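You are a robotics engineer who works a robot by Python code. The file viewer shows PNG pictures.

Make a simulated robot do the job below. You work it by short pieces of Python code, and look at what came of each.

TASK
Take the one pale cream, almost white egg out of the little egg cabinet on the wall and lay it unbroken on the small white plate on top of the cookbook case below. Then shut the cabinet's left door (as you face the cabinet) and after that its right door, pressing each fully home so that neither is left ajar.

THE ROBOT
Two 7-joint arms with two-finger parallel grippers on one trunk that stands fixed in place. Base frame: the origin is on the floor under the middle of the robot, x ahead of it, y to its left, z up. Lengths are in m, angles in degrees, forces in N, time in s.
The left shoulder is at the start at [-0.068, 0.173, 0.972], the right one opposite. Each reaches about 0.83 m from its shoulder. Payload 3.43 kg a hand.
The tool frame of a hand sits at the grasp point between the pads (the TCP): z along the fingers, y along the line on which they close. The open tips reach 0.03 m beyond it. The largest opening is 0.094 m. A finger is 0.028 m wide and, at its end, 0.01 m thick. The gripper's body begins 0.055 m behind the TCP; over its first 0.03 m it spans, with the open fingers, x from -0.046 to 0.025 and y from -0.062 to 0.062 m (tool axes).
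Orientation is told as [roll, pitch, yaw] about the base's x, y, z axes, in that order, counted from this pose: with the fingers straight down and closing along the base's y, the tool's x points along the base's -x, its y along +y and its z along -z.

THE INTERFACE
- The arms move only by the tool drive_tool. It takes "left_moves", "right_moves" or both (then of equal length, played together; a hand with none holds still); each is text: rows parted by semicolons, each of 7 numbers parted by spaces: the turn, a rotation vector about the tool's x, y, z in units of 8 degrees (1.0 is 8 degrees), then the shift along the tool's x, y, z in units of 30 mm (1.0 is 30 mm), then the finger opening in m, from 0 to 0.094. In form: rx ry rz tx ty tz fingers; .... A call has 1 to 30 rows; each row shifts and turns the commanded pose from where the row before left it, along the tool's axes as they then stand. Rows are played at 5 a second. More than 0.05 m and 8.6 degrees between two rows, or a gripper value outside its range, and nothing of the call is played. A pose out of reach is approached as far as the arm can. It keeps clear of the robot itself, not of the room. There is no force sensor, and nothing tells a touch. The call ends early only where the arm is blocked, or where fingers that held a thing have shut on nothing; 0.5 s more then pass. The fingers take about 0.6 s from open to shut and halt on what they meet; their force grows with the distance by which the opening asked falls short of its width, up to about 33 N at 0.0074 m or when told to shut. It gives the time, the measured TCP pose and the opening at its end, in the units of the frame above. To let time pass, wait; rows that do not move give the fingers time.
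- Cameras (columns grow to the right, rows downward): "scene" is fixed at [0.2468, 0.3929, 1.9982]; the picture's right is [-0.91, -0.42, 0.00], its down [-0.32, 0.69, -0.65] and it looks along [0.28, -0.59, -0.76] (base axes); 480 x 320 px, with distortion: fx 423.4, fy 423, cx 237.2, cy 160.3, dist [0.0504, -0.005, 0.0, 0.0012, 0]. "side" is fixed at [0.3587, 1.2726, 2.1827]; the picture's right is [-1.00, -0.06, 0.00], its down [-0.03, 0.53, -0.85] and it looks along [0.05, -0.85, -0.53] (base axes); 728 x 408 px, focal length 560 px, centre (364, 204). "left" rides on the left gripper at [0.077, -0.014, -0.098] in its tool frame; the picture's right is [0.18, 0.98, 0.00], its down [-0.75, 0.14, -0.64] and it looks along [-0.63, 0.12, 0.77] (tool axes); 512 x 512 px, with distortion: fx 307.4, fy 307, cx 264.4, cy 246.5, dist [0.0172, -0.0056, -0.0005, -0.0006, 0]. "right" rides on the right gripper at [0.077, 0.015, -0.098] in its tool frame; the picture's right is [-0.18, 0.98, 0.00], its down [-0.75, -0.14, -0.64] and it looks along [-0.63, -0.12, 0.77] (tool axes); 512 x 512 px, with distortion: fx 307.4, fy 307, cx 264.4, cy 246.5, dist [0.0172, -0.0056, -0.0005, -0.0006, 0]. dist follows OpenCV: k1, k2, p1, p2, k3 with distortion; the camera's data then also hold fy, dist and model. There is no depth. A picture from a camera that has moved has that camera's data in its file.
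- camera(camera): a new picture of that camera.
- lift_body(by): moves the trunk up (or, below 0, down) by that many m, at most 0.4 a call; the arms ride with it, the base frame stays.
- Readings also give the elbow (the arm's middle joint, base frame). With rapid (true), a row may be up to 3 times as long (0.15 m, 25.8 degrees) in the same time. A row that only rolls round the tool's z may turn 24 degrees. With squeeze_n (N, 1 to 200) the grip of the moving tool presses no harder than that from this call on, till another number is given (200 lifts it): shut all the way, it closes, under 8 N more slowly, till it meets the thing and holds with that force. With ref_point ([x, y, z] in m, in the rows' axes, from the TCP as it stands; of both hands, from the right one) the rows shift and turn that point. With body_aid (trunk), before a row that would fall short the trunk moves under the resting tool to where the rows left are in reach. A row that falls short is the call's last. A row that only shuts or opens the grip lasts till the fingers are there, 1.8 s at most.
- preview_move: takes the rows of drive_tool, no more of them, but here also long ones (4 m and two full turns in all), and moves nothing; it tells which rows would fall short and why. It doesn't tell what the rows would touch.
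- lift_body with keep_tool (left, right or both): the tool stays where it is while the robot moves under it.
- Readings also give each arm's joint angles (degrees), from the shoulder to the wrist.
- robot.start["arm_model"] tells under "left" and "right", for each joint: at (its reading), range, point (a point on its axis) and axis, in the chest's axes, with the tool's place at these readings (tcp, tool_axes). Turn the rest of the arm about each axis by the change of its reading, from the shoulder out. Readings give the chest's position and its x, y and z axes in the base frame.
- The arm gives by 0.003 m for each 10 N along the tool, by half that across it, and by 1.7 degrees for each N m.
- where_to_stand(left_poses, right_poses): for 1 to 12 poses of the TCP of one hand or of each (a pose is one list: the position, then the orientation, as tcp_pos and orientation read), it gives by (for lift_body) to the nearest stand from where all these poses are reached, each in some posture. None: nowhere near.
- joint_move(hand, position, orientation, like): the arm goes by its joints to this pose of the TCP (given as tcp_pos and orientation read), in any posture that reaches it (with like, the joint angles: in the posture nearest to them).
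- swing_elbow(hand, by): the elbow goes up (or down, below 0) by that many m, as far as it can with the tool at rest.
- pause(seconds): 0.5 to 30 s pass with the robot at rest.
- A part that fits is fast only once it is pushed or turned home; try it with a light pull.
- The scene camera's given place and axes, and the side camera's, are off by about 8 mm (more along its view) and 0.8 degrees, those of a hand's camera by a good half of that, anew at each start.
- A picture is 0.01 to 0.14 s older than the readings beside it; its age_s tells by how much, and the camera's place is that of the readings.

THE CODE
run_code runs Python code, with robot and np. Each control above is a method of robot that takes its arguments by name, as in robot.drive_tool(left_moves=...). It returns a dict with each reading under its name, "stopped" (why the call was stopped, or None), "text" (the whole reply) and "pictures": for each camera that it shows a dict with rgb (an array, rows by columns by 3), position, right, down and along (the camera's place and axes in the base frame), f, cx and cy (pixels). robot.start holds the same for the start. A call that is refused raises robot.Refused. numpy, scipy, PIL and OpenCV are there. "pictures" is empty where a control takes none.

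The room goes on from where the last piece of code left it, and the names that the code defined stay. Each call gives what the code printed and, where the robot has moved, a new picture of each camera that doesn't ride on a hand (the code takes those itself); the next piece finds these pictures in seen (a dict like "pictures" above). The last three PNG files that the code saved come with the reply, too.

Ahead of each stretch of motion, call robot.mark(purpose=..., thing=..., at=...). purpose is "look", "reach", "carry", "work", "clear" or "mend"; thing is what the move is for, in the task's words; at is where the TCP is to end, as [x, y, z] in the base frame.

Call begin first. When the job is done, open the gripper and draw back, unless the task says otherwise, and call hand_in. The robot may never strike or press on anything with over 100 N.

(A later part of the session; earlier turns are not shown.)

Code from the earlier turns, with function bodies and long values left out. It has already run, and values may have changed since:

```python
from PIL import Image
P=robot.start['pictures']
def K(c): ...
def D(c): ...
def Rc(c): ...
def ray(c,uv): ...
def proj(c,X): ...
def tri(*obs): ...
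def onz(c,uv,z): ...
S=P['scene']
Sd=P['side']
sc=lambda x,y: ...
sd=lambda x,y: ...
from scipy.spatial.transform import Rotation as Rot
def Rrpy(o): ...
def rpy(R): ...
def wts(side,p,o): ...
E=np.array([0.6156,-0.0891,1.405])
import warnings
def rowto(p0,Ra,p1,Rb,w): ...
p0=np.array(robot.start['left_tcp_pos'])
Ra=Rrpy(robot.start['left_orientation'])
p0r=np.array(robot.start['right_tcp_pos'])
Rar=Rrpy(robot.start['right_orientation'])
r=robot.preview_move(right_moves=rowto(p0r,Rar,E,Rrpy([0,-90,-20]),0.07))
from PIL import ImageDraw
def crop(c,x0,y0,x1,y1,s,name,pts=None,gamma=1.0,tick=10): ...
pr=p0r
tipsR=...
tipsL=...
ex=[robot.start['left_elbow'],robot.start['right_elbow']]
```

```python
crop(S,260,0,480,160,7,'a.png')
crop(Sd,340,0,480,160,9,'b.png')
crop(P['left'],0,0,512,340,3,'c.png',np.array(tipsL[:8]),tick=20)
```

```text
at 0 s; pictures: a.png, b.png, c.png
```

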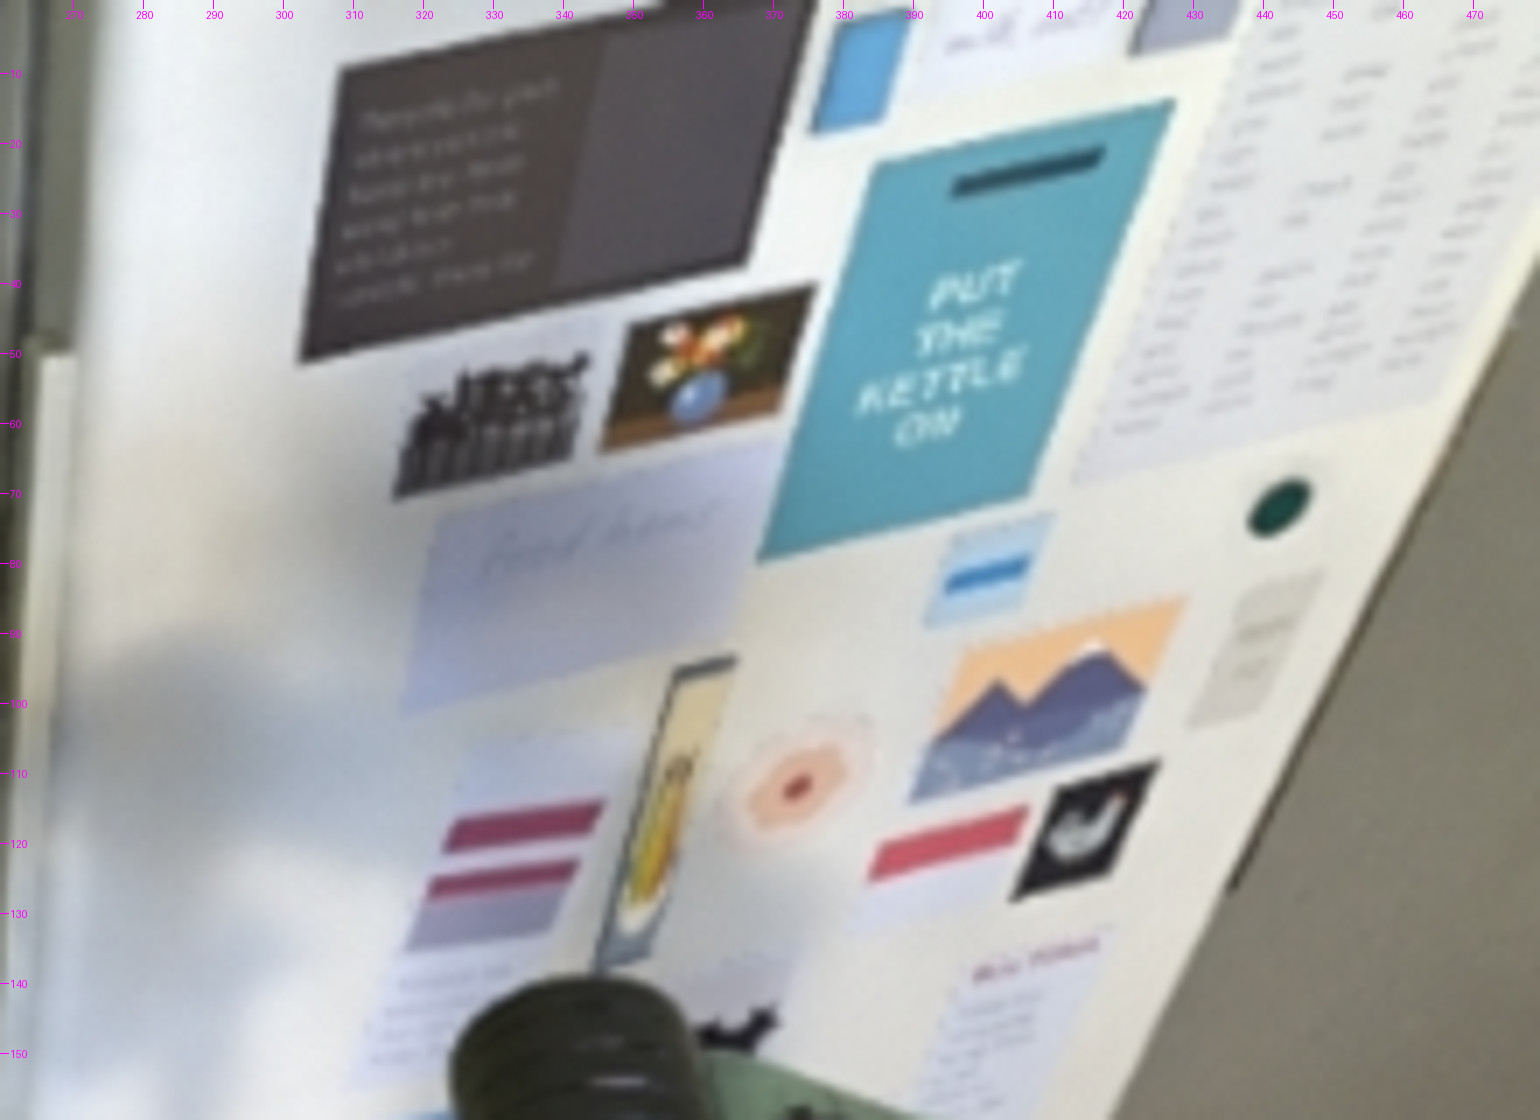

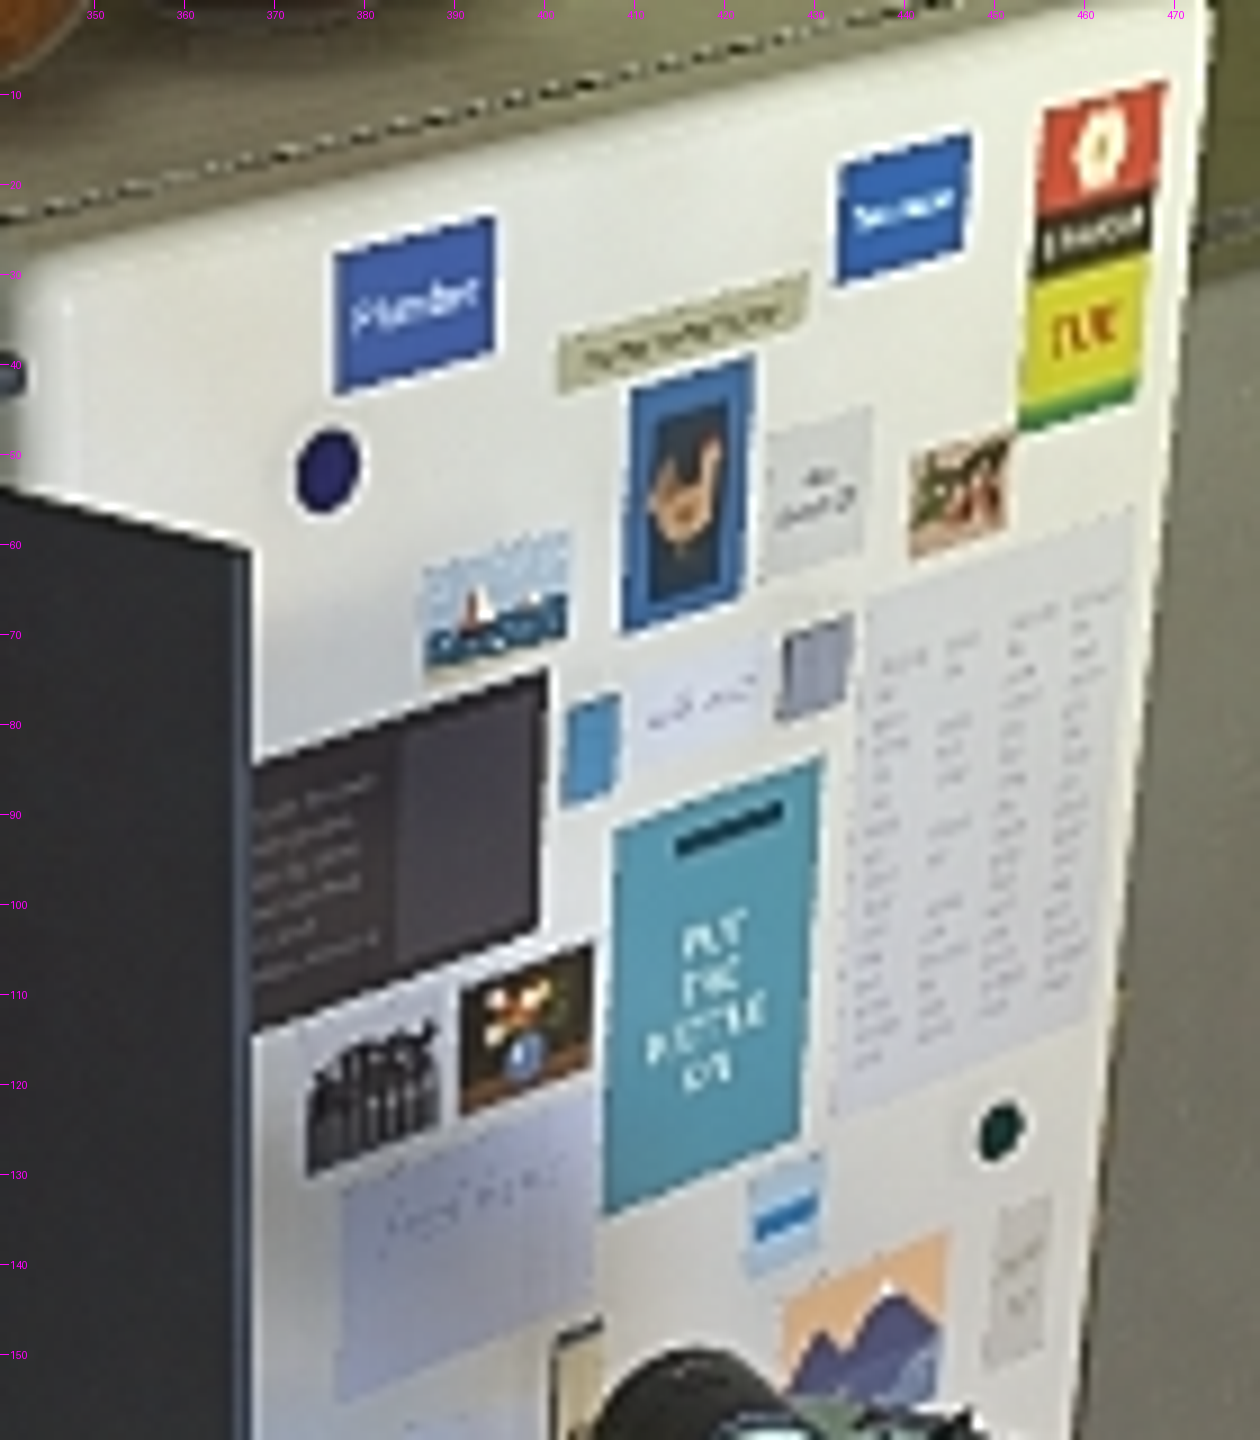

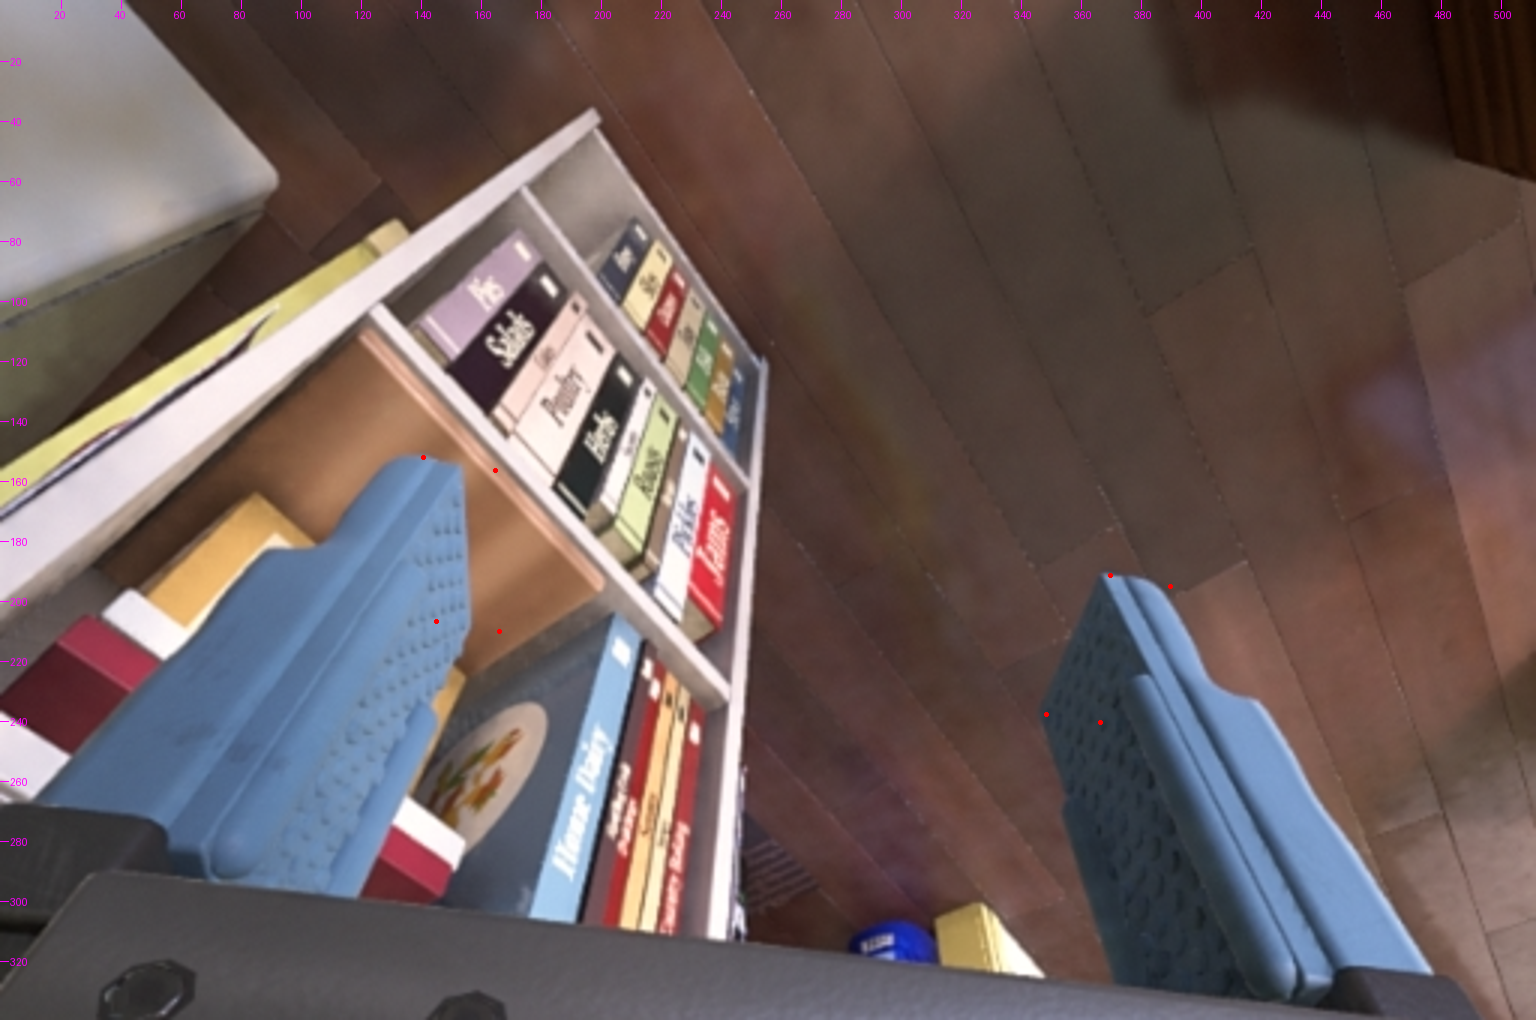

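```python
crop(S,70,160,290,320,7,'d.png')
crop(Sd,220,220,400,408,8,'e.png')
crop(Sd,200,20,390,250,6,'f.png',gamma=0.7)
```

```text
at 0 s; pictures: d.png, e.png, f.png
```

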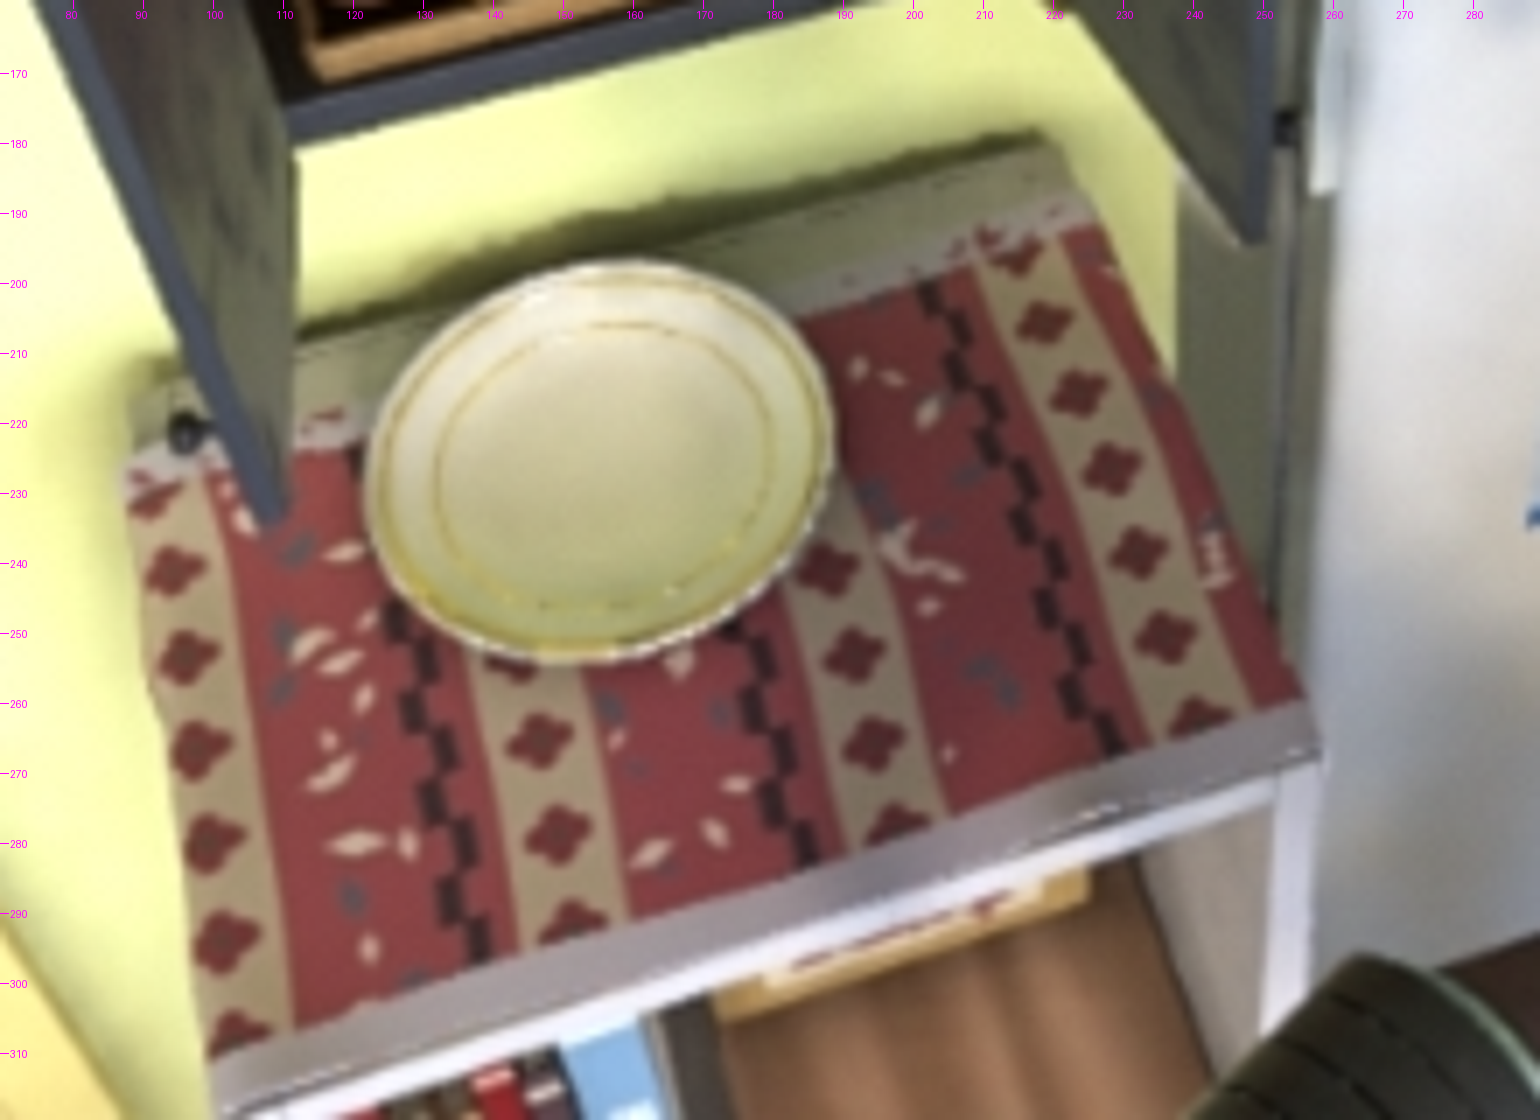

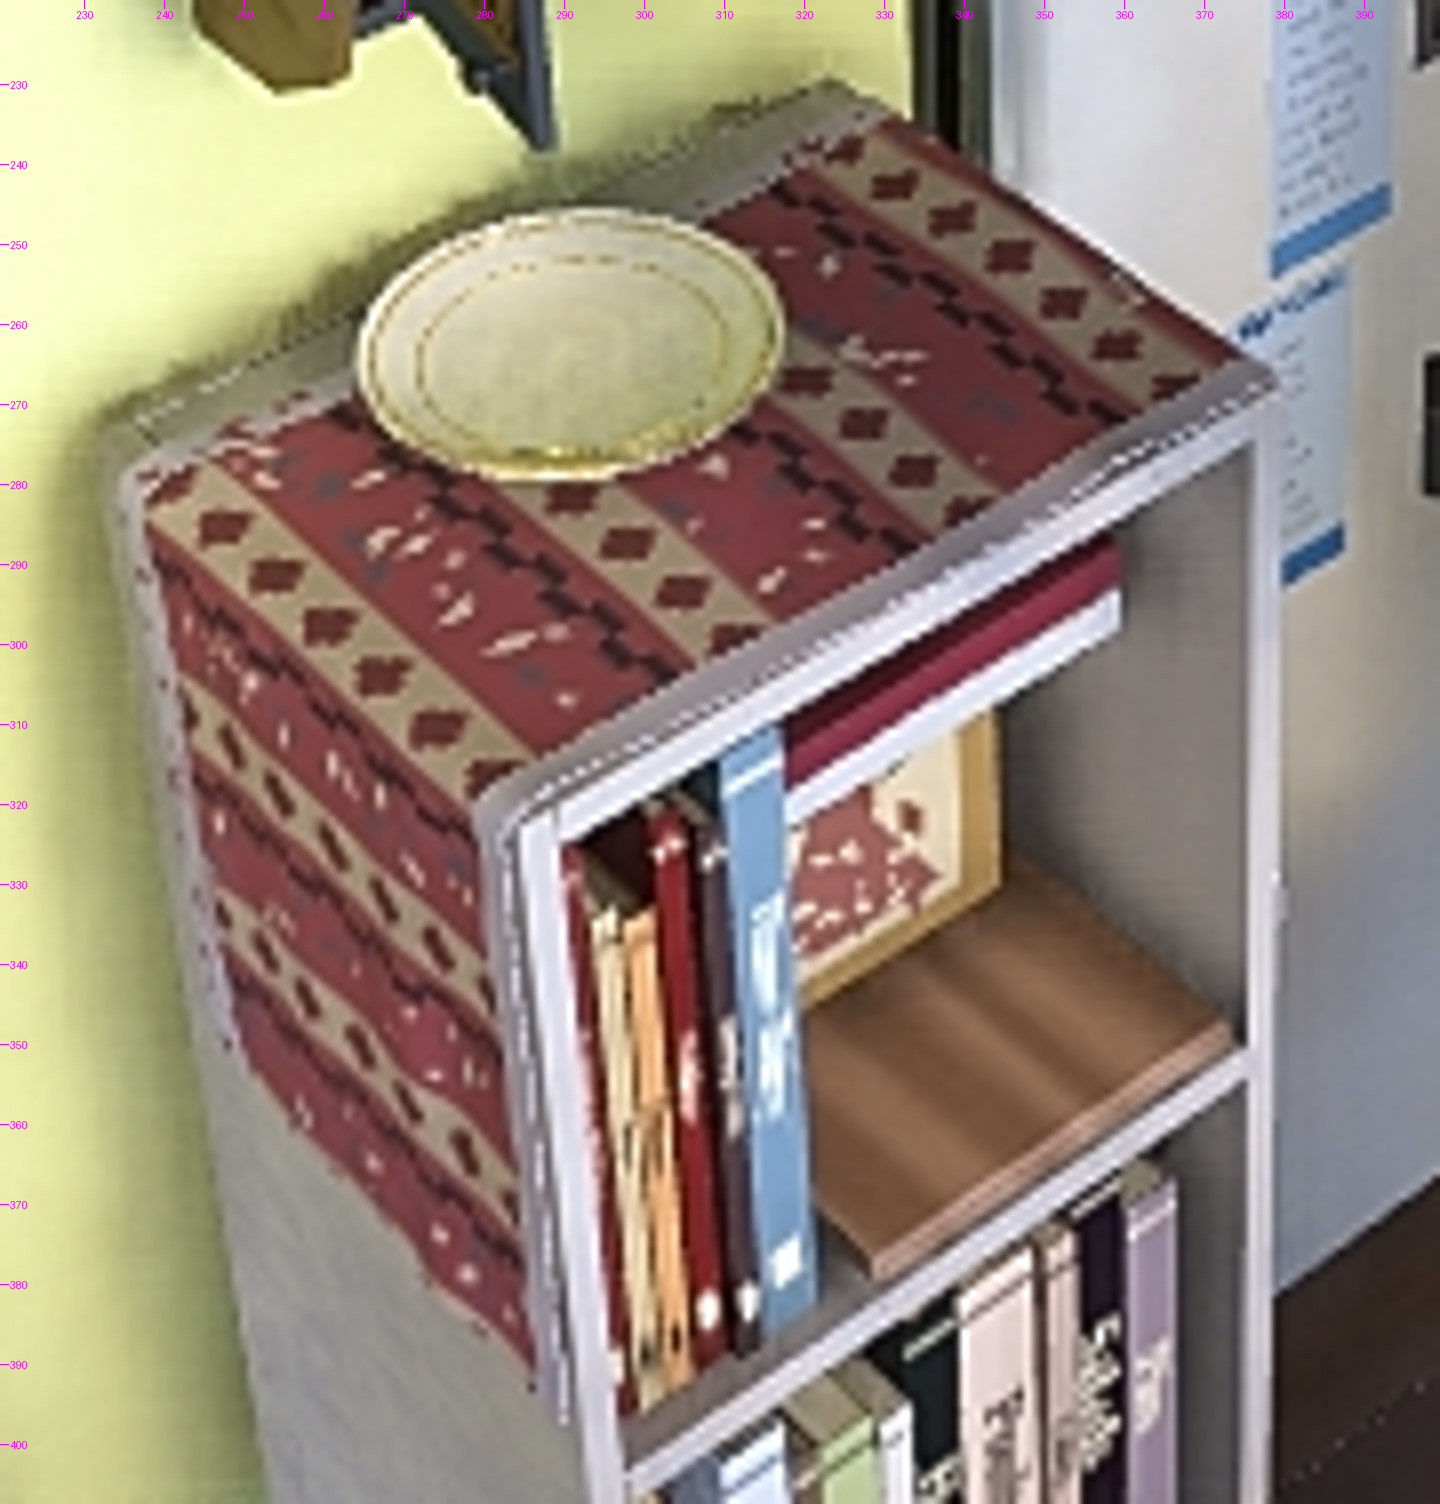

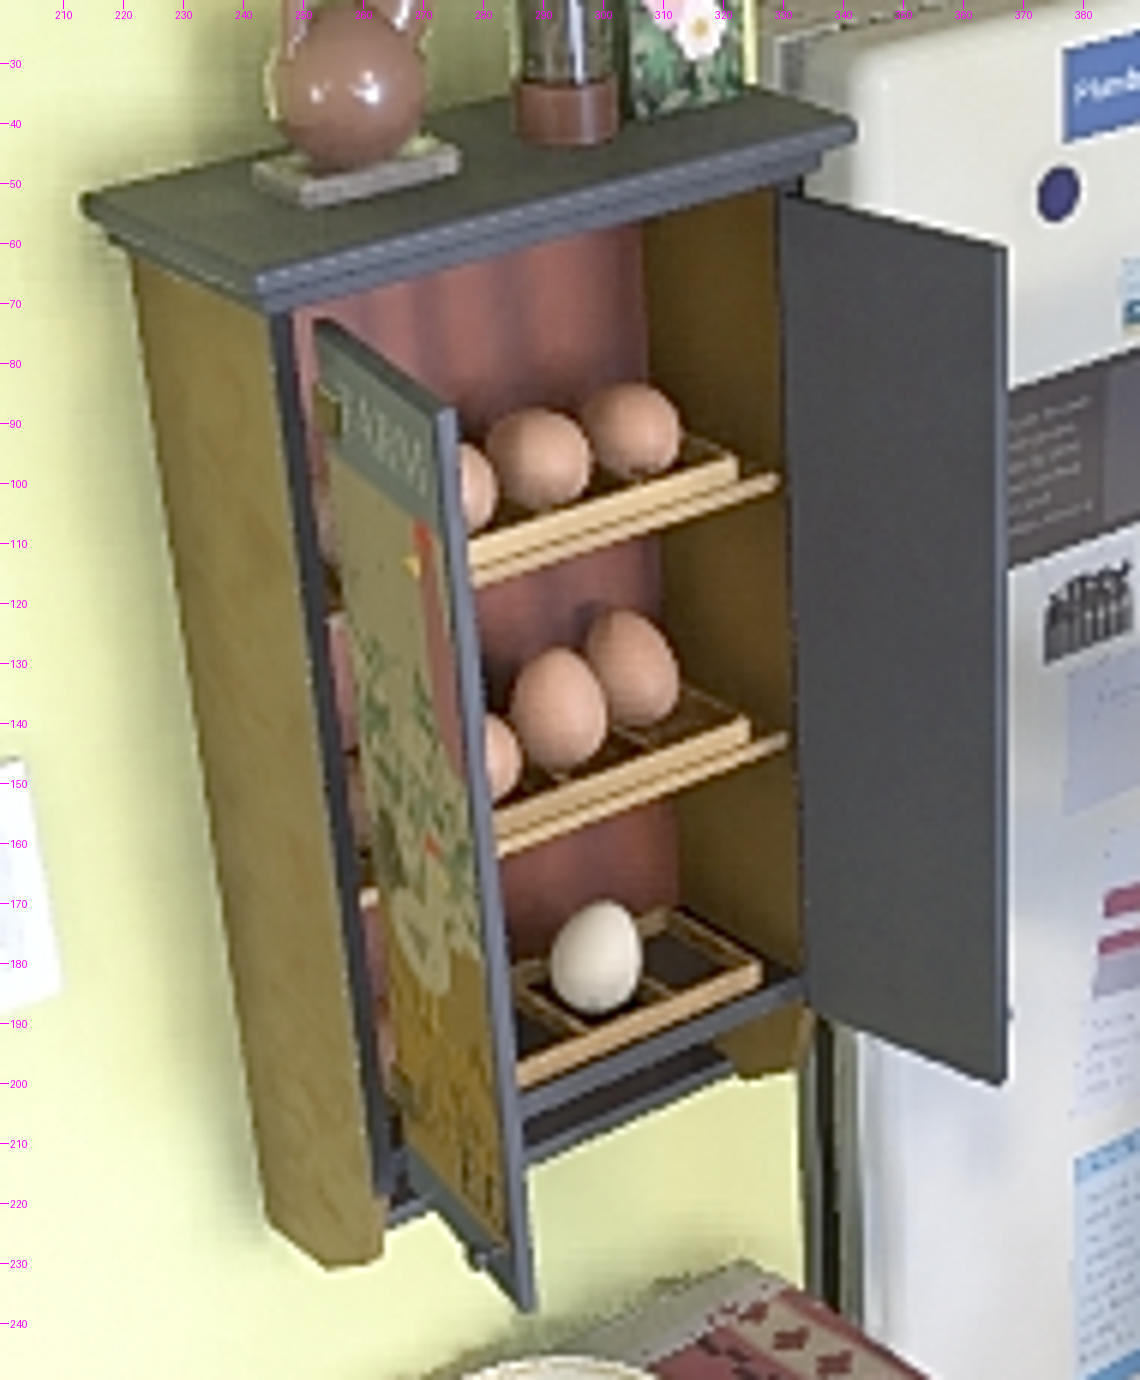

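```python
from scipy.optimize import least_squares
AM=robot.start['arm_model']
def chest(r): return np.array(r['chest position']),np.array(r['chest axes']).T
def fk(side,q,ch):
    m=AM[side];T=np.eye(4);pts=[];axs=[]
    for i in range(7):
        a=np.array(m['axis'][i]);a=a/np.linalg.norm(a);p=np.array(m['point'][i])
        pts.append(T[:3,:3]@p+T[:3,3]);axs.append(T[:3,:3]@a)
        th=np.radians(q[i]-m['at'][i]);Kx=np.array([[0,-a[2],a[1]],[a[2],0,-a[0]],[-a[1],a[0],0]])
        R=np.eye(3)+np.sin(th)*Kx+(1-np.cos(th))*Kx@Kx
        Ti=np.eye(4);Ti[:3,:3]=R;Ti[:3,3]=p-R@p;T=T@Ti
    cp,cR=ch
    return cp+cR@(T[:3,:3]@m['tcp']+T[:3,3]),cR@T[:3,:3]@np.array(m['tool_axes']).T,np.array(pts)@cR.T+cp,np.array(axs)@cR.T
ch0=chest(robot.start)
fR=fk('right',AM['right']['at'],ch0);fL=fk('left',AM['left']['at'],ch0)
print(fR[0],fL[0],fR[2][3])
def cv(x0,y0,s): return lambda X,Y:(X/s+x0-.5,Y/s+y0-.5)
sA=cv(260,0,7);sB=cv(230,120,6);sC=cv(70,160,7);sD=cv(70,90,7)
dA=cv(340,0,9);dB=cv(340,130,5);dC=cv(220,220,8);dD=cv(225,130,8);dE=cv(200,20,6);h3=cv(0,0,3)
F={}
for n,a,b in[('tTL',(872,163),(613,830)),('tTR',(1178,97),(823,755)),('tBR',(1029,495),(800,1137)),('tBL',(754,564),(603,1217)),('gdot',(1280,507),(1001,1131)),('dBR',(748,266),(540,931)),('vase',(698,395),(525,1056)),('mTR',(1188,596),(950,1230))]:
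    F['f_'+n]={'scene':sA(*a),'side':dA(*b)}
F['f_rTL']={'scene':sA(451,820),'side':dB(221,195)};F['f_rTR']={'scene':sA(607,799),'side':dB(290,174)}
F['f_LTL']={'scene':sB(471,256),'side':dB(196,415)}
F['f_LBL']={'scene':sB(429,484),'side':dB(194,624),'right':h3(295,551)}
F['f_LBR']={'side':dB(269,581),'right':h3(136,473)}
F['f_TBL']={'scene':sB(348,695),'right':h3(447,437)}
F['f_TBR']={'scene':sB(474,654),'side':dB(240,797),'right':h3(330,371)}
F['f_TTL']={'scene':sB(381,513),'right':h3(355,565)}
F['f_TTR']={'side':dB(243,613),'right':h3(200,489)}
F['frBR']={'scene':sB(822,881),'side':dB(510,1033)}
F['whub']={'scene':sB(699,329),'side':dB(423,190)}
F['ehub']={'scene':sB(1462,625),'side':dB(816,302)}
F['cam']={'scene':sB(868,553),'side':dB(533,315)}
F['caseB']={'right':h3(910,136),'left':h3(594,108)}
F['skirt']={'right':h3(744,315),'left':h3(396,218)}
F['blue']={'left':h3(621,652),'side':dC(787,1260)};F['red']={'left':h3(695,733),'side':dC(708,1308)}
F['bFR']={'left':h3(359,337),'side':dC(1231,1020)};F['shR']={'left':h3(370,313),'side':dC(1248,1047)}
fa=[(1044,323),(1079,394),(1112,469),(1138,551),(1165,637),(827,568),(854,655),(873,743),(540,741),(558,834),(173,571),(188,657),(200,749),(213,843),(226,941)]
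fb=[(894,185),(952,219),(1010,257),(1063,301),(1116,346),(806,380),(862,423),(912,471),(625,542),(682,592),(224,526),(275,574),(328,625),(382,677),(438,728)]
for i,(a,b) in enumerate(zip(fa,fb)): F['c_%d'%i]={'scene':sC(*a),'side':dC(*b)}
for n,a,b in[('egg',(723,317),(596,397)),('trayFR',(989,372),(814,404)),('Ltip',(272,1020),(506,870)),('Rtip',(1256,738),(1135,566)),('Lknob',(186,921),(436,800))]:
    F[n]={'scene':sD(*a),'side':dD(*b)}
F['Ltop']={'scene':sc(78,117),'side':dE(446,411)}
F['eggT4']={'scene':sc(538,58),'side':dE(631,430)};F['eggM4']={'scene':sc(558,220),'side':dE(633,668)};F['eggM3']={'scene':sc(483,251),'side':dE(560,707)}
KN=[('scene',pr+[0.014,0.056,-0.03],sB(483,762),1.2),('scene',pr+[-0.014,0.056,-0.03],sB(556,788),1.2),
    ('side',p0+[0.014,0.056,-0.03],dB(346,954),1.),('side',p0+[-0.014,0.056,-0.03],dB(399,956),1.),
    ('right',pr+[-0.014,-0.047,-0.03],h3(468,579),2),('right',pr+[0.014,-0.047,-0.03],h3(531,712),2),('right',pr+[-0.014,0.047,-0.03],h3(1068,474),2),('right',pr+[0.014,0.047,-0.03],h3(1067,632),2),
    ('left',p0+[-0.014,-0.047,-0.03],h3(462,465),2),('left',p0+[0.014,-0.047,-0.03],h3(471,625),2),('left',p0+[-0.014,0.047,-0.03],h3(1103,572),2),('left',p0+[0.014,0.047,-0.03],h3(1042,714),2)]
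CAM={k:(k,P[k]) for k in P}   # view -> (mount, picture)
mounts=['scene','side','left','right']
def corr(c,d):
    R=Rc(c); c2=dict(c); c2['position']=np.array(c['position'])+R.T@d[3:]
    R2=Rot.from_rotvec(d[:3]).as_matrix().T@R; c2['right'],c2['down'],c2['along']=R2; return c2
def BA(verbose=True):
    names=list(F);X0=np.array([tri(*[(CAM[v][1],uv) for v,uv in F[n].items()])[0] for n in names])
    idx={n:i for i,n in enumerate(names)}
    ob={v:([i for i,n in enumerate(names) if v in F[n]],np.array([F[n][v] for n in names if v in F[n]])) for v in CAM}
    def res(x):
        d=x[:24].reshape(4,6);th,uf,zc=x[24:27];X=x[27:].reshape(-1,3);r=[]
        C={v:corr(c,d[mounts.index(m)]) for v,(m,c) in CAM.items()}
        for v,(ii,uv) in ob.items():
            if ii: r+=list(((proj(C[v],X[ii])-uv)/(0.5 if v in('scene','side') else 1.0)).ravel())
        for v,p,uv,s in KN: r+=list((proj(C[v],p)[0]-uv)/s)
        for i in range(4):
            k=1 if i<2 else .6
            r+=list(d[i,:3]/np.radians(0.55*k))+list(d[i,3:]/(np.array([.005,.005,.009])*k))
        n=np.array([np.cos(th),np.sin(th),0])
        for nm,i in idx.items():
            if nm[:2]=='f_': r.append((X[i]@n-uf)/0.0015)
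            if nm[:2]=='c_': r.append((X[i,2]-zc)/0.001)
        r+=list(np.cross(X[idx['whub']]-fR[2][5]-(pr-fR[0]),fR[3][5])/0.002)+list(np.cross(X[idx['ehub']]-np.array(robot.start['right_elbow']),fR[3][3])/0.003)
        r.append(X[idx['caseB'],2]/0.003);r.append(X[idx['skirt'],2]/0.01)
        return np.array(r)
    s=least_squares(res,np.r_[np.zeros(24),-np.pi/4,0.45,1.16,X0.ravel()],loss='soft_l1',f_scale=2,x_scale=0.01)
    d=s.x[:24].reshape(4,6);X=dict(zip(names,s.x[27:].reshape(-1,3)))
    cov=np.linalg.inv(s.jac.T@s.jac);sd_=dict(zip(names,np.sqrt(np.diag(cov))[27:].reshape(-1,3)))
    print('rms',np.sqrt(np.mean(s.fun**2)),'max',np.abs(s.fun).max(),'th',np.degrees(s.x[24]),s.x[25:27])
    for m,dd in zip(mounts,d): print(m,np.degrees(dd[:3]),dd[3:])
    return dict(zip(mounts,d)),X,sd_
DC,X,SD=BA()
for n in X:
    if n[:2] not in('f_',): print(n,X[n],SD[n])
```

```text
[ 0.2862 -0.1734  1.201 ] [0.2971 0.1738 1.2015] [ 0.041  -0.2699  1.2627]
rms 0.307614318685321 max 1.603595341030332 th -44.70852892798575 [0.6299 1.1142]
scene [ 0.6384 -0.1566 -0.4286] [ 0.008  -0.0044  0.0002]
side [-0.4401 -0.0511  0.2118] [-0.0027 -0.0015  0.002 ]
left [ 0.2297 -0.0729 -0.026 ] [0.0029 0.0003 0.0051]
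right [-0.0576  0.1491  0.0107] [ 0.0033  0.     -0.0044]
frBR [ 0.0873 -0.8028  0.0632] [0.004  0.0141 0.018 ]
whub [ 0.2713 -0.1437  1.4058] [0.0015 0.0026 0.0018]
ehub [ 0.0181 -0.2398  1.2801] [0.0017 0.0035 0.0029]
cam [ 0.2015 -0.1528  1.3189] [0.0015 0.0045 0.0044]
caseB [ 0.3867 -0.0459 -0.0001] [0.0047 0.0046 0.003 ]
skirt [ 0.545  -0.2817 -0.0019] [0.0056 0.0053 0.0095]
blue [0.5732 0.1126 0.8024] [0.0028 0.0027 0.0046]
red [0.5949 0.1681 0.8424] [0.0027 0.0025 0.0042]
bFR [ 0.4089 -0.0348  0.7867] [0.0023 0.0038 0.006 ]
shR [ 0.4013 -0.0339  0.7716] [0.0022 0.0039 0.0062]
c_0 [ 0.5503 -0.1626  1.1143] [0.0021 0.0031 0.0032]
c_1 [ 0.525  -0.1405  1.1144] [0.002  0.0031 0.0032]
c_2 [ 0.5004 -0.1174  1.1144] [0.0019 0.003  0.0032]
c_3 [ 0.4778 -0.0915  1.1143] [0.0018 0.0029 0.0032]
c_4 [ 0.4554 -0.0656  1.1142] [0.0017 0.0029 0.0032]
c_5 [ 0.5708 -0.0398  1.1142] [0.0021 0.0029 0.0032]
c_6 [ 0.5465 -0.0151  1.1142] [0.002  0.0028 0.0032]
c_7 [0.5251 0.0103 1.1141] [0.0019 0.0027 0.0032]
c_8 [0.6238 0.0557 1.1142] [0.0022 0.0027 0.0032]
c_9 [0.6001 0.0805 1.1142] [0.0021 0.0027 0.0032]
c_10 [0.7705 0.0552 1.1144] [0.0028 0.0029 0.0032]
c_11 [0.7459 0.0793 1.1142] [0.0027 0.0029 0.0032]
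c_12 [0.7214 0.1046 1.1142] [0.0026 0.0028 0.0032]
c_13 [0.6973 0.1292 1.1141] [0.0025 0.0027 0.0032]
c_14 [0.6733 0.1535 1.1142] [0.0024 0.0027 0.0032]
egg [ 0.6317 -0.1263  1.3675] [0.0027 0.004  0.0039]
trayFR [ 0.5564 -0.1537  1.3513] [0.0024 0.0043 0.0041]
Ltip [0.6255 0.116  1.3319] [0.0023 0.003  0.0035]
Rtip [ 0.4325 -0.0758  1.3326] [0.0018 0.0038 0.004 ]
Lknob [0.648  0.1119 1.3569] [0.0024 0.0031 0.0035]
Ltop [0.6252 0.1139 1.7363] [0.0028 0.0036 0.0032]
eggT4 [ 0.6037 -0.1558  1.6252] [0.003  0.0048 0.0035]
eggM4 [ 0.6134 -0.1729  1.5005] [0.0029 0.0046 0.0038]
eggM3 [ 0.6395 -0.1246  1.5017] [0.0028 0.0042 0.0036]
at 0 s; pictures: none, as the robot has not moved
```

```python
import time
shL=fL[2][1];shR=fR[2][1];print(shL,shR)
t0=time.time()
for el in(70,45,35,20,0):
    out=[]
    for dist in(0.58,0.595,0.61,0.625,0.64,0.655,0.67,0.69):
        d=np.array([np.cos(np.radians(el)),0,np.sin(np.radians(el))])
        R=Rrpy([0,-(90+el-30),0]);p=shL+dist*d+0.205*R[:,2]
        out.append((dist,wts('left',p,[0,-(90+el-30),0])))
    print(el,out,time.time()-t0)
E=X['egg'].copy()
for yaw,dn in[(-25,0),(-25,-10),(-35,0),(-45,0),(-25,10)]:
    r=robot.preview_move(left_moves=rowto(p0,Ra,E,Rrpy([0,-90+dn,yaw]),0.07));print(yaw,dn,r['text'])
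```

```text
[-0.0672  0.1738  0.9727] [-0.0672 -0.173   0.9727]
70 [(0.58, 'by: 0.0'), (0.595, 'by: None'), (0.61, 'by: None'), (0.625, 'by: None'), (0.64, 'by: None'), (0.655, 'by: None'), (0.67, 'by: None'), (0.69, 'by: None')] 1.229041337966919
45 [(0.58, 'by: 0.0'), (0.595, 'by: None'), (0.61, 'by: None'), (0.625, 'by: None'), (0.64, 'by: None'), (0.655, 'by: None'), (0.67, 'by: None'), (0.69, 'by: None')] 2.3607988357543945
35 [(0.58, 'by: 0.0'), (0.595, 'by: None'), (0.61, 'by: None'), (0.625, 'by: None'), (0.64, 'by: None'), (0.655, 'by: None'), (0.67, 'by: None'), (0.69, 'by: None')] 3.622116804122925
20 [(0.58, 'by: 0.0'), (0.595, 'by: None'), (0.61, 'by: None'), (0.625, 'by: None'), (0.64, 'by: None'), (0.655, 'by: None'), (0.67, 'by: None'), (0.69, 'by: None')] 4.953403949737549
0 [(0.58, 'by: 0.0'), (0.595, 'by: None'), (0.61, 'by: None'), (0.625, 'by: None'), (0.64, 'by: None'), (0.655, 'by: None'), (0.67, 'by: None'), (0.69, 'by: None')] 6.295232534408569
-25 0 left hand would fall short: row 1 (row 1: the arm is stretched; short by 0.154 m and 29.0 degrees; no clear posture reaches the last pose from here; with body_aid the robot looks for a place from which the rows are in reach)
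-25 -10 left hand would fall short: row 1 (row 1: the arm is stretched; short by 0.078 m and 17.0 degrees; the last pose is in reach with the trunk moved by 0.05 m; with body_aid the robot looks for a place from which the rows are in reach)
-35 0 left hand would fall short: row 1 (row 1: the arm is stretched; short by 0.162 m and 32.0 degrees; no clear posture reaches the last pose from here; with body_aid the robot looks for a place from which the rows are in reach)
-45 0 left hand would fall short: row 1 (row 1: the arm is stretched; short by 0.182 m and 37.0 degrees; no clear posture reaches the last pose from here; with body_aid the robot looks for a place from which the rows are in reach)
-25 10 left hand would fall short: row 1 (row 1: the arm is stretched; short by 0.256 m and 44.0 degrees; no clear posture reaches the last pose from here; with body_aid the robot looks for a place from which the rows are in reach)
at 0 s; pictures: scene, side
```

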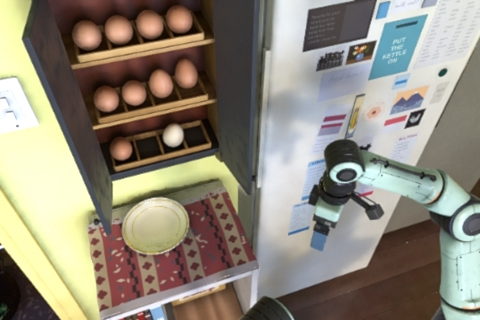

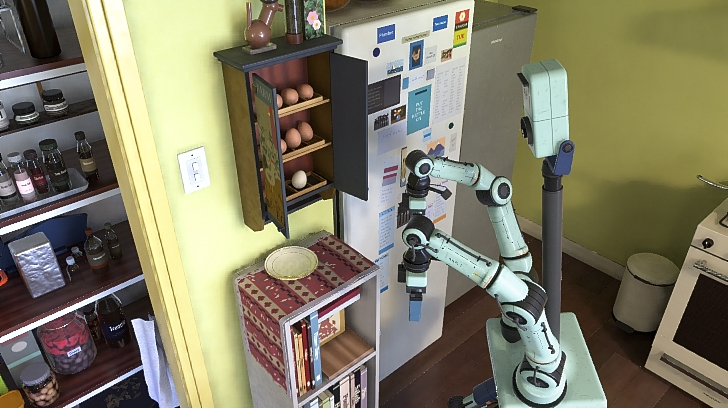

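```python
import re
def pv(p,R,side='left'):
    a,b=(p0,Ra) if side=='left' else (p0r,Rar)
    t=robot.preview_move(**{side+'_moves':rowto(a,b,p,R,0.07)})['text']
    m=re.search(r'trunk moved by (-?[\d.]+)',t)
    if m: return m.group(1)
    if 'no clear posture' in t: return 'X'+('lean' if 'lean' in t else '')
    if 'fall short' not in t: return 'ok'
    return t
for el in(80,60,35,20,0,-20):
    out=[]
    for dist in np.arange(0.58,0.77,0.01):
        d=np.array([np.cos(np.radians(el)),0,np.sin(np.radians(el))])
        R=Rrpy([0,-(90+el-30),0]);p=shL+dist*d+0.205*R[:,2]
        out.append('%.2f:%s'%(dist,pv(p,R)))
    print(el,' '.join(out))
```

```text
80 0.58:ok 0.59:ok 0.60:ok 0.61:ok 0.62:ok 0.63:0.05 0.64:0.05 0.65:0.05 0.66:0.05 0.67:0.05 0.68:0.05 0.69:X 0.70:X 0.71:X 0.72:X 0.73:X 0.74:X 0.75:X 0.76:X 0.77:X
60 0.58:ok 0.59:ok 0.60:ok 0.61:ok 0.62:ok 0.63:0.05 0.64:0.05 0.65:0.05 0.66:0.05 0.67:0.05 0.68:0.05 0.69:X 0.70:X 0.71:X 0.72:X 0.73:X 0.74:X 0.75:X 0.76:X 0.77:X
35 0.58:ok 0.59:ok 0.60:ok 0.61:ok 0.62:ok 0.63:0.05 0.64:0.05 0.65:0.05 0.66:0.05 0.67:0.05 0.68:X 0.69:X 0.70:X 0.71:X 0.72:X 0.73:X 0.74:X 0.75:X 0.76:X 0.77:X
20 0.58:ok 0.59:ok 0.60:ok 0.61:ok 0.62:ok 0.63:0.05 0.64:0.05 0.65:0.05 0.66:0.05 0.67:X 0.68:X 0.69:X 0.70:X 0.71:X 0.72:X 0.73:X 0.74:X 0.75:X 0.76:X 0.77:X
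0 0.58:ok 0.59:ok 0.60:ok 0.61:ok 0.62:ok 0.63:0.05 0.64:0.05 0.65:X 0.66:X 0.67:X 0.68:X 0.69:X 0.70:X 0.71:X 0.72:X 0.73:X 0.74:X 0.75:X 0.76:X 0.77:X
-20 0.58:ok 0.59:ok 0.60:ok 0.61:ok 0.62:ok 0.63:-0.05 0.64:-0.1 0.65:-0.15 0.66:-0.2 0.67:-0.25 0.68:X 0.69:X 0.70:X 0.71:X 0.72:X 0.73:X 0.74:X 0.75:X 0.76:X 0.77:X
at 0 s; pictures: scene, side
```

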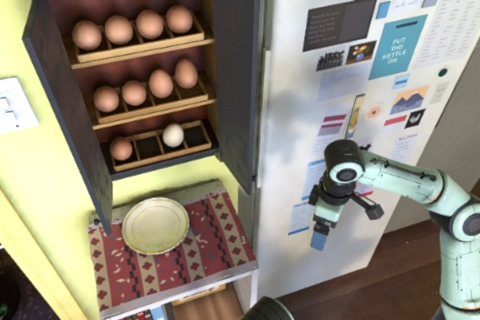

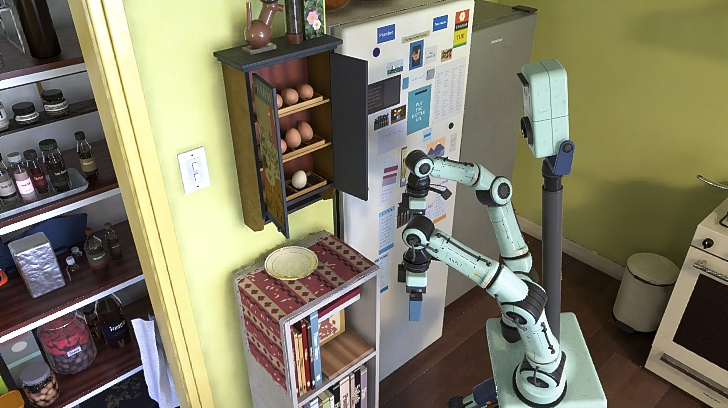

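```python
robot.mark(purpose="reach",thing="pale cream egg",at=[0.62,-0.117,1.372])
r=robot.lift_body(by=0.085);print(r['text']);last=r
ch=chest(r);f=fk('left',r['left_joint angles'],ch);print(f[0],f[2])
```

```text
clock: 1.7
left_tcp_pos: [0.2926, 0.1743, 1.2858]
left_orientation: [-0.1, 0.0, 0.0]
left_width: 0.0937
left_joint angles: [-19.1, 1.2, 9.4, 75.9, -20.6, 108.0, 22.3]
left_elbow: [0.0394, 0.2663, 1.3669]
right_tcp_pos: [0.2821, -0.1739, 1.2846]
right_orientation: [0.0, -0.3, 0.0]
right_width: 0.0941
right_joint angles: [2.9, -1.0, 31.4, 78.6, -19.9, 107.3, 22.6]
right_elbow: [0.0267, -0.2666, 1.3689]
trunk travel left (down, up): [-0.335, 0.0]
chest position: [-0.051, -0.0005, 1.063]
chest axes: [[0.9978, 0.0, -0.0661], [0.0, 1.0, 0.0], [0.0661, 0.0, 0.9978]]
[0.2941 0.1733 1.2858] [[-0.0309  0.1187  0.9128]
 [-0.0211  0.1729  1.061 ]
 [-0.0131  0.2055  1.1517]
 [ 0.0368  0.2652  1.3665]
 [ 0.1158  0.2466  1.4278]
 [ 0.2937  0.1738  1.4908]
 [ 0.2939  0.1737  1.4208]]
at 2 s; pictures: scene, side
```

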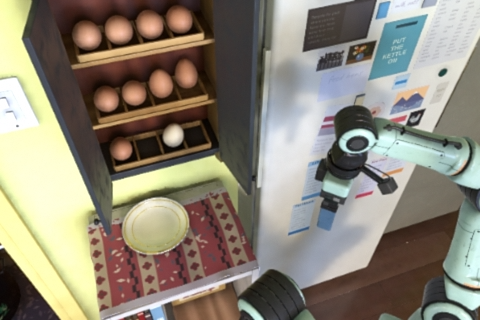

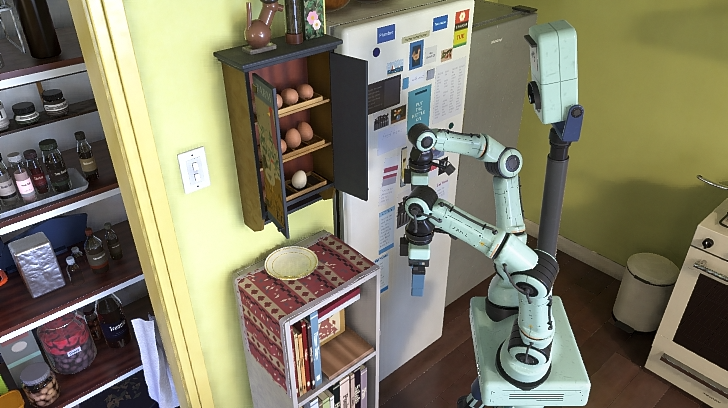

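```python
from scipy.spatial.transform import Slerp, RotationSpline
from scipy.interpolate import CubicSpline, PchipInterpolator
TH=-44.7
Nn=np.array([np.cos(np.radians(TH)),np.sin(np.radians(TH)),0]);Ll=np.array([-Nn[1],Nn[0],0]);MC=np.array([Nn,Ll,[0,0,1]])
toC=lambda p:np.array(p)@MC.T
toB=lambda c:np.array(c,float)@MC
def Rh(yaw,dn,roll=0): return Rrpy([0,-90+dn,yaw])@Rot.from_euler('z',roll,degrees=True).as_matrix()
def pose(r,side): return np.array(r[side+'_tcp_pos']),Rrpy(r[side+'_orientation'])
def path(wps,vmax=0.035,amax=7.0,nmin=2,ramp=2.0):
    # wps: (p,R,w); returns smooth samples, eased at both ends
    ps=np.array([w[0] for w in wps]);Rs=Rot.from_matrix(np.array([w[1] for w in wps]));ws=np.array([w[2] for w in wps])
    seg=np.maximum(np.linalg.norm(np.diff(ps,axis=0),axis=1)/vmax,np.degrees((Rs[:-1].inv()*Rs[1:]).magnitude())/amax)+1e-6
    t=np.r_[0,np.cumsum(seg)]
    fp=PchipInterpolator(t,ps);mid=Rs[len(wps)//2];fr=PchipInterpolator(t,(mid.inv()*Rs).as_rotvec())
    tt=np.linspace(0,t[-1],600);pp=fp(tt);rr=mid*Rot.from_rotvec(fr(tt))
    s=np.r_[0,np.cumsum(np.maximum(np.linalg.norm(np.diff(pp,axis=0),axis=1)/vmax,np.degrees((rr[:-1].inv()*rr[1:]).magnitude())/amax)+1e-12)]
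    n=nmin
    while True:
        k=np.arange(n);v=np.minimum(1,np.minimum(k+1,n-k)/(ramp+1))
        if v.sum()>=s[-1]:break
        n+=1
    tk=np.interp(np.cumsum(v)/v.sum()*s[-1],s,tt)
    return [(fp(x),(mid*Rot.from_rotvec(fr(x))).as_matrix(),float(np.interp(x,t,ws))) for x in tk]
def rows(start,sm):
    p,R=start[:2];o=[]
    for q,Rq,w in sm: o.append(rowto(p,R,q,Rq,min(max(w,0),0.094)));p,R=q,Rq
    return '; '.join(o)
def show(r,side='left'):
    p,R=pose(r,side);print('stopped',r['stopped'],'t',r['clock'],'cab',toC(p),'base',p,'z',R[:,2],'y',R[:,1],'w',r[side+'_width'],'q',r[side+'_joint angles'],'elb',toC(r[side+'_elbow']),'chest',r['chest position'])
st=pose(last,'left');Ec=toC(E);print(Ec,toC(st[0]))
for n in('trayFR','Ltip','Rtip','Lknob','Ltop','eggM3','eggM4'):print(n,toC(X[n]))
Rg=Rh(-43,1.5)
G=toB([Ec[0]-0.011,Ec[1],1.375]);PG=G-0.11*Rg[:,2]
sm=path([(st[0],st[1],0.094),(PG,Rg,0.07)]);print(len(sm))
sm2=path([(PG,Rg,0.07),(G,Rg,0.07),(G+[0,0,0.025],Rg,0.07)])
print(robot.preview_move(left_moves=rows(st,sm+sm2))['text'])
```

```text
[0.5379 0.3545 1.3675] [0.0854 0.3297 1.2858]
trayFR [0.5037 0.2821 1.3513]
Ltip [0.363  0.5224 1.3319]
Rtip [0.3607 0.2503 1.3326]
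Lknob [0.3819 0.5353 1.3569]
Ltop [0.3643 0.5208 1.7363]
eggM3 [0.5422 0.3612 1.5017]
eggM4 [0.5576 0.3086 1.5005]
16
every row is in reach
at 2 s; pictures: scene, side
```

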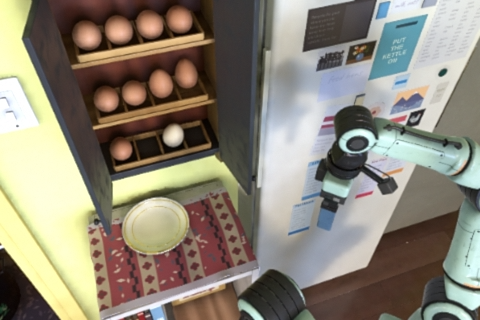

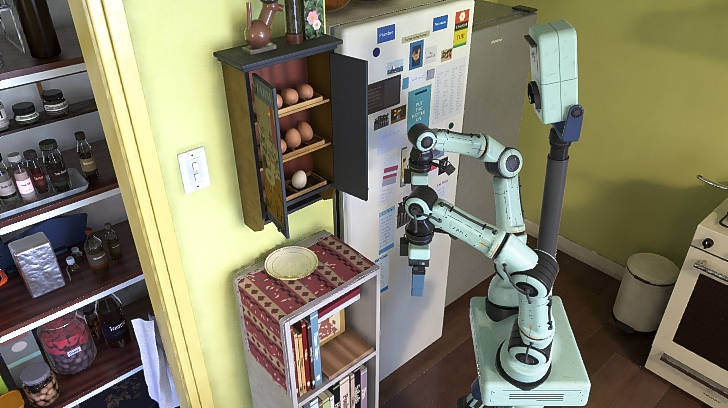

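```python
S1=dict(seen);r1=last
robot.mark(purpose="reach",thing="pale cream egg",at=list(map(float,G)))
r=robot.drive_tool(left_moves=rows(st,sm));last=r;r2=r;show(r);print(toC(PG),Rg[:,2])
H2=robot.camera(camera='left')['pictures']['left']
crop(corr(H2,DC['left']),0,0,512,340,3,'a.png',np.array([X['egg'],X['trayFR'],X['eggM3']]),tick=20)
```

```text
stopped None t 5.5 cab [0.4218 0.3552 1.3767] base [ 0.5497 -0.0442  1.3767] z [ 0.7262 -0.6868 -0.0313] y [ 0.6871  0.7266 -0.003 ] w 0.0699 q [1.6, 23.3, 40.4, 75.4, 10.2, 10.1, -43.1] elb [-0.0712  0.2868  1.3263] chest [-0.0501, -0.001, 1.0631]
[0.417  0.3512 1.3779] [ 0.7311 -0.6818 -0.0262]
at 6 s; pictures: scene, side, a.png
```

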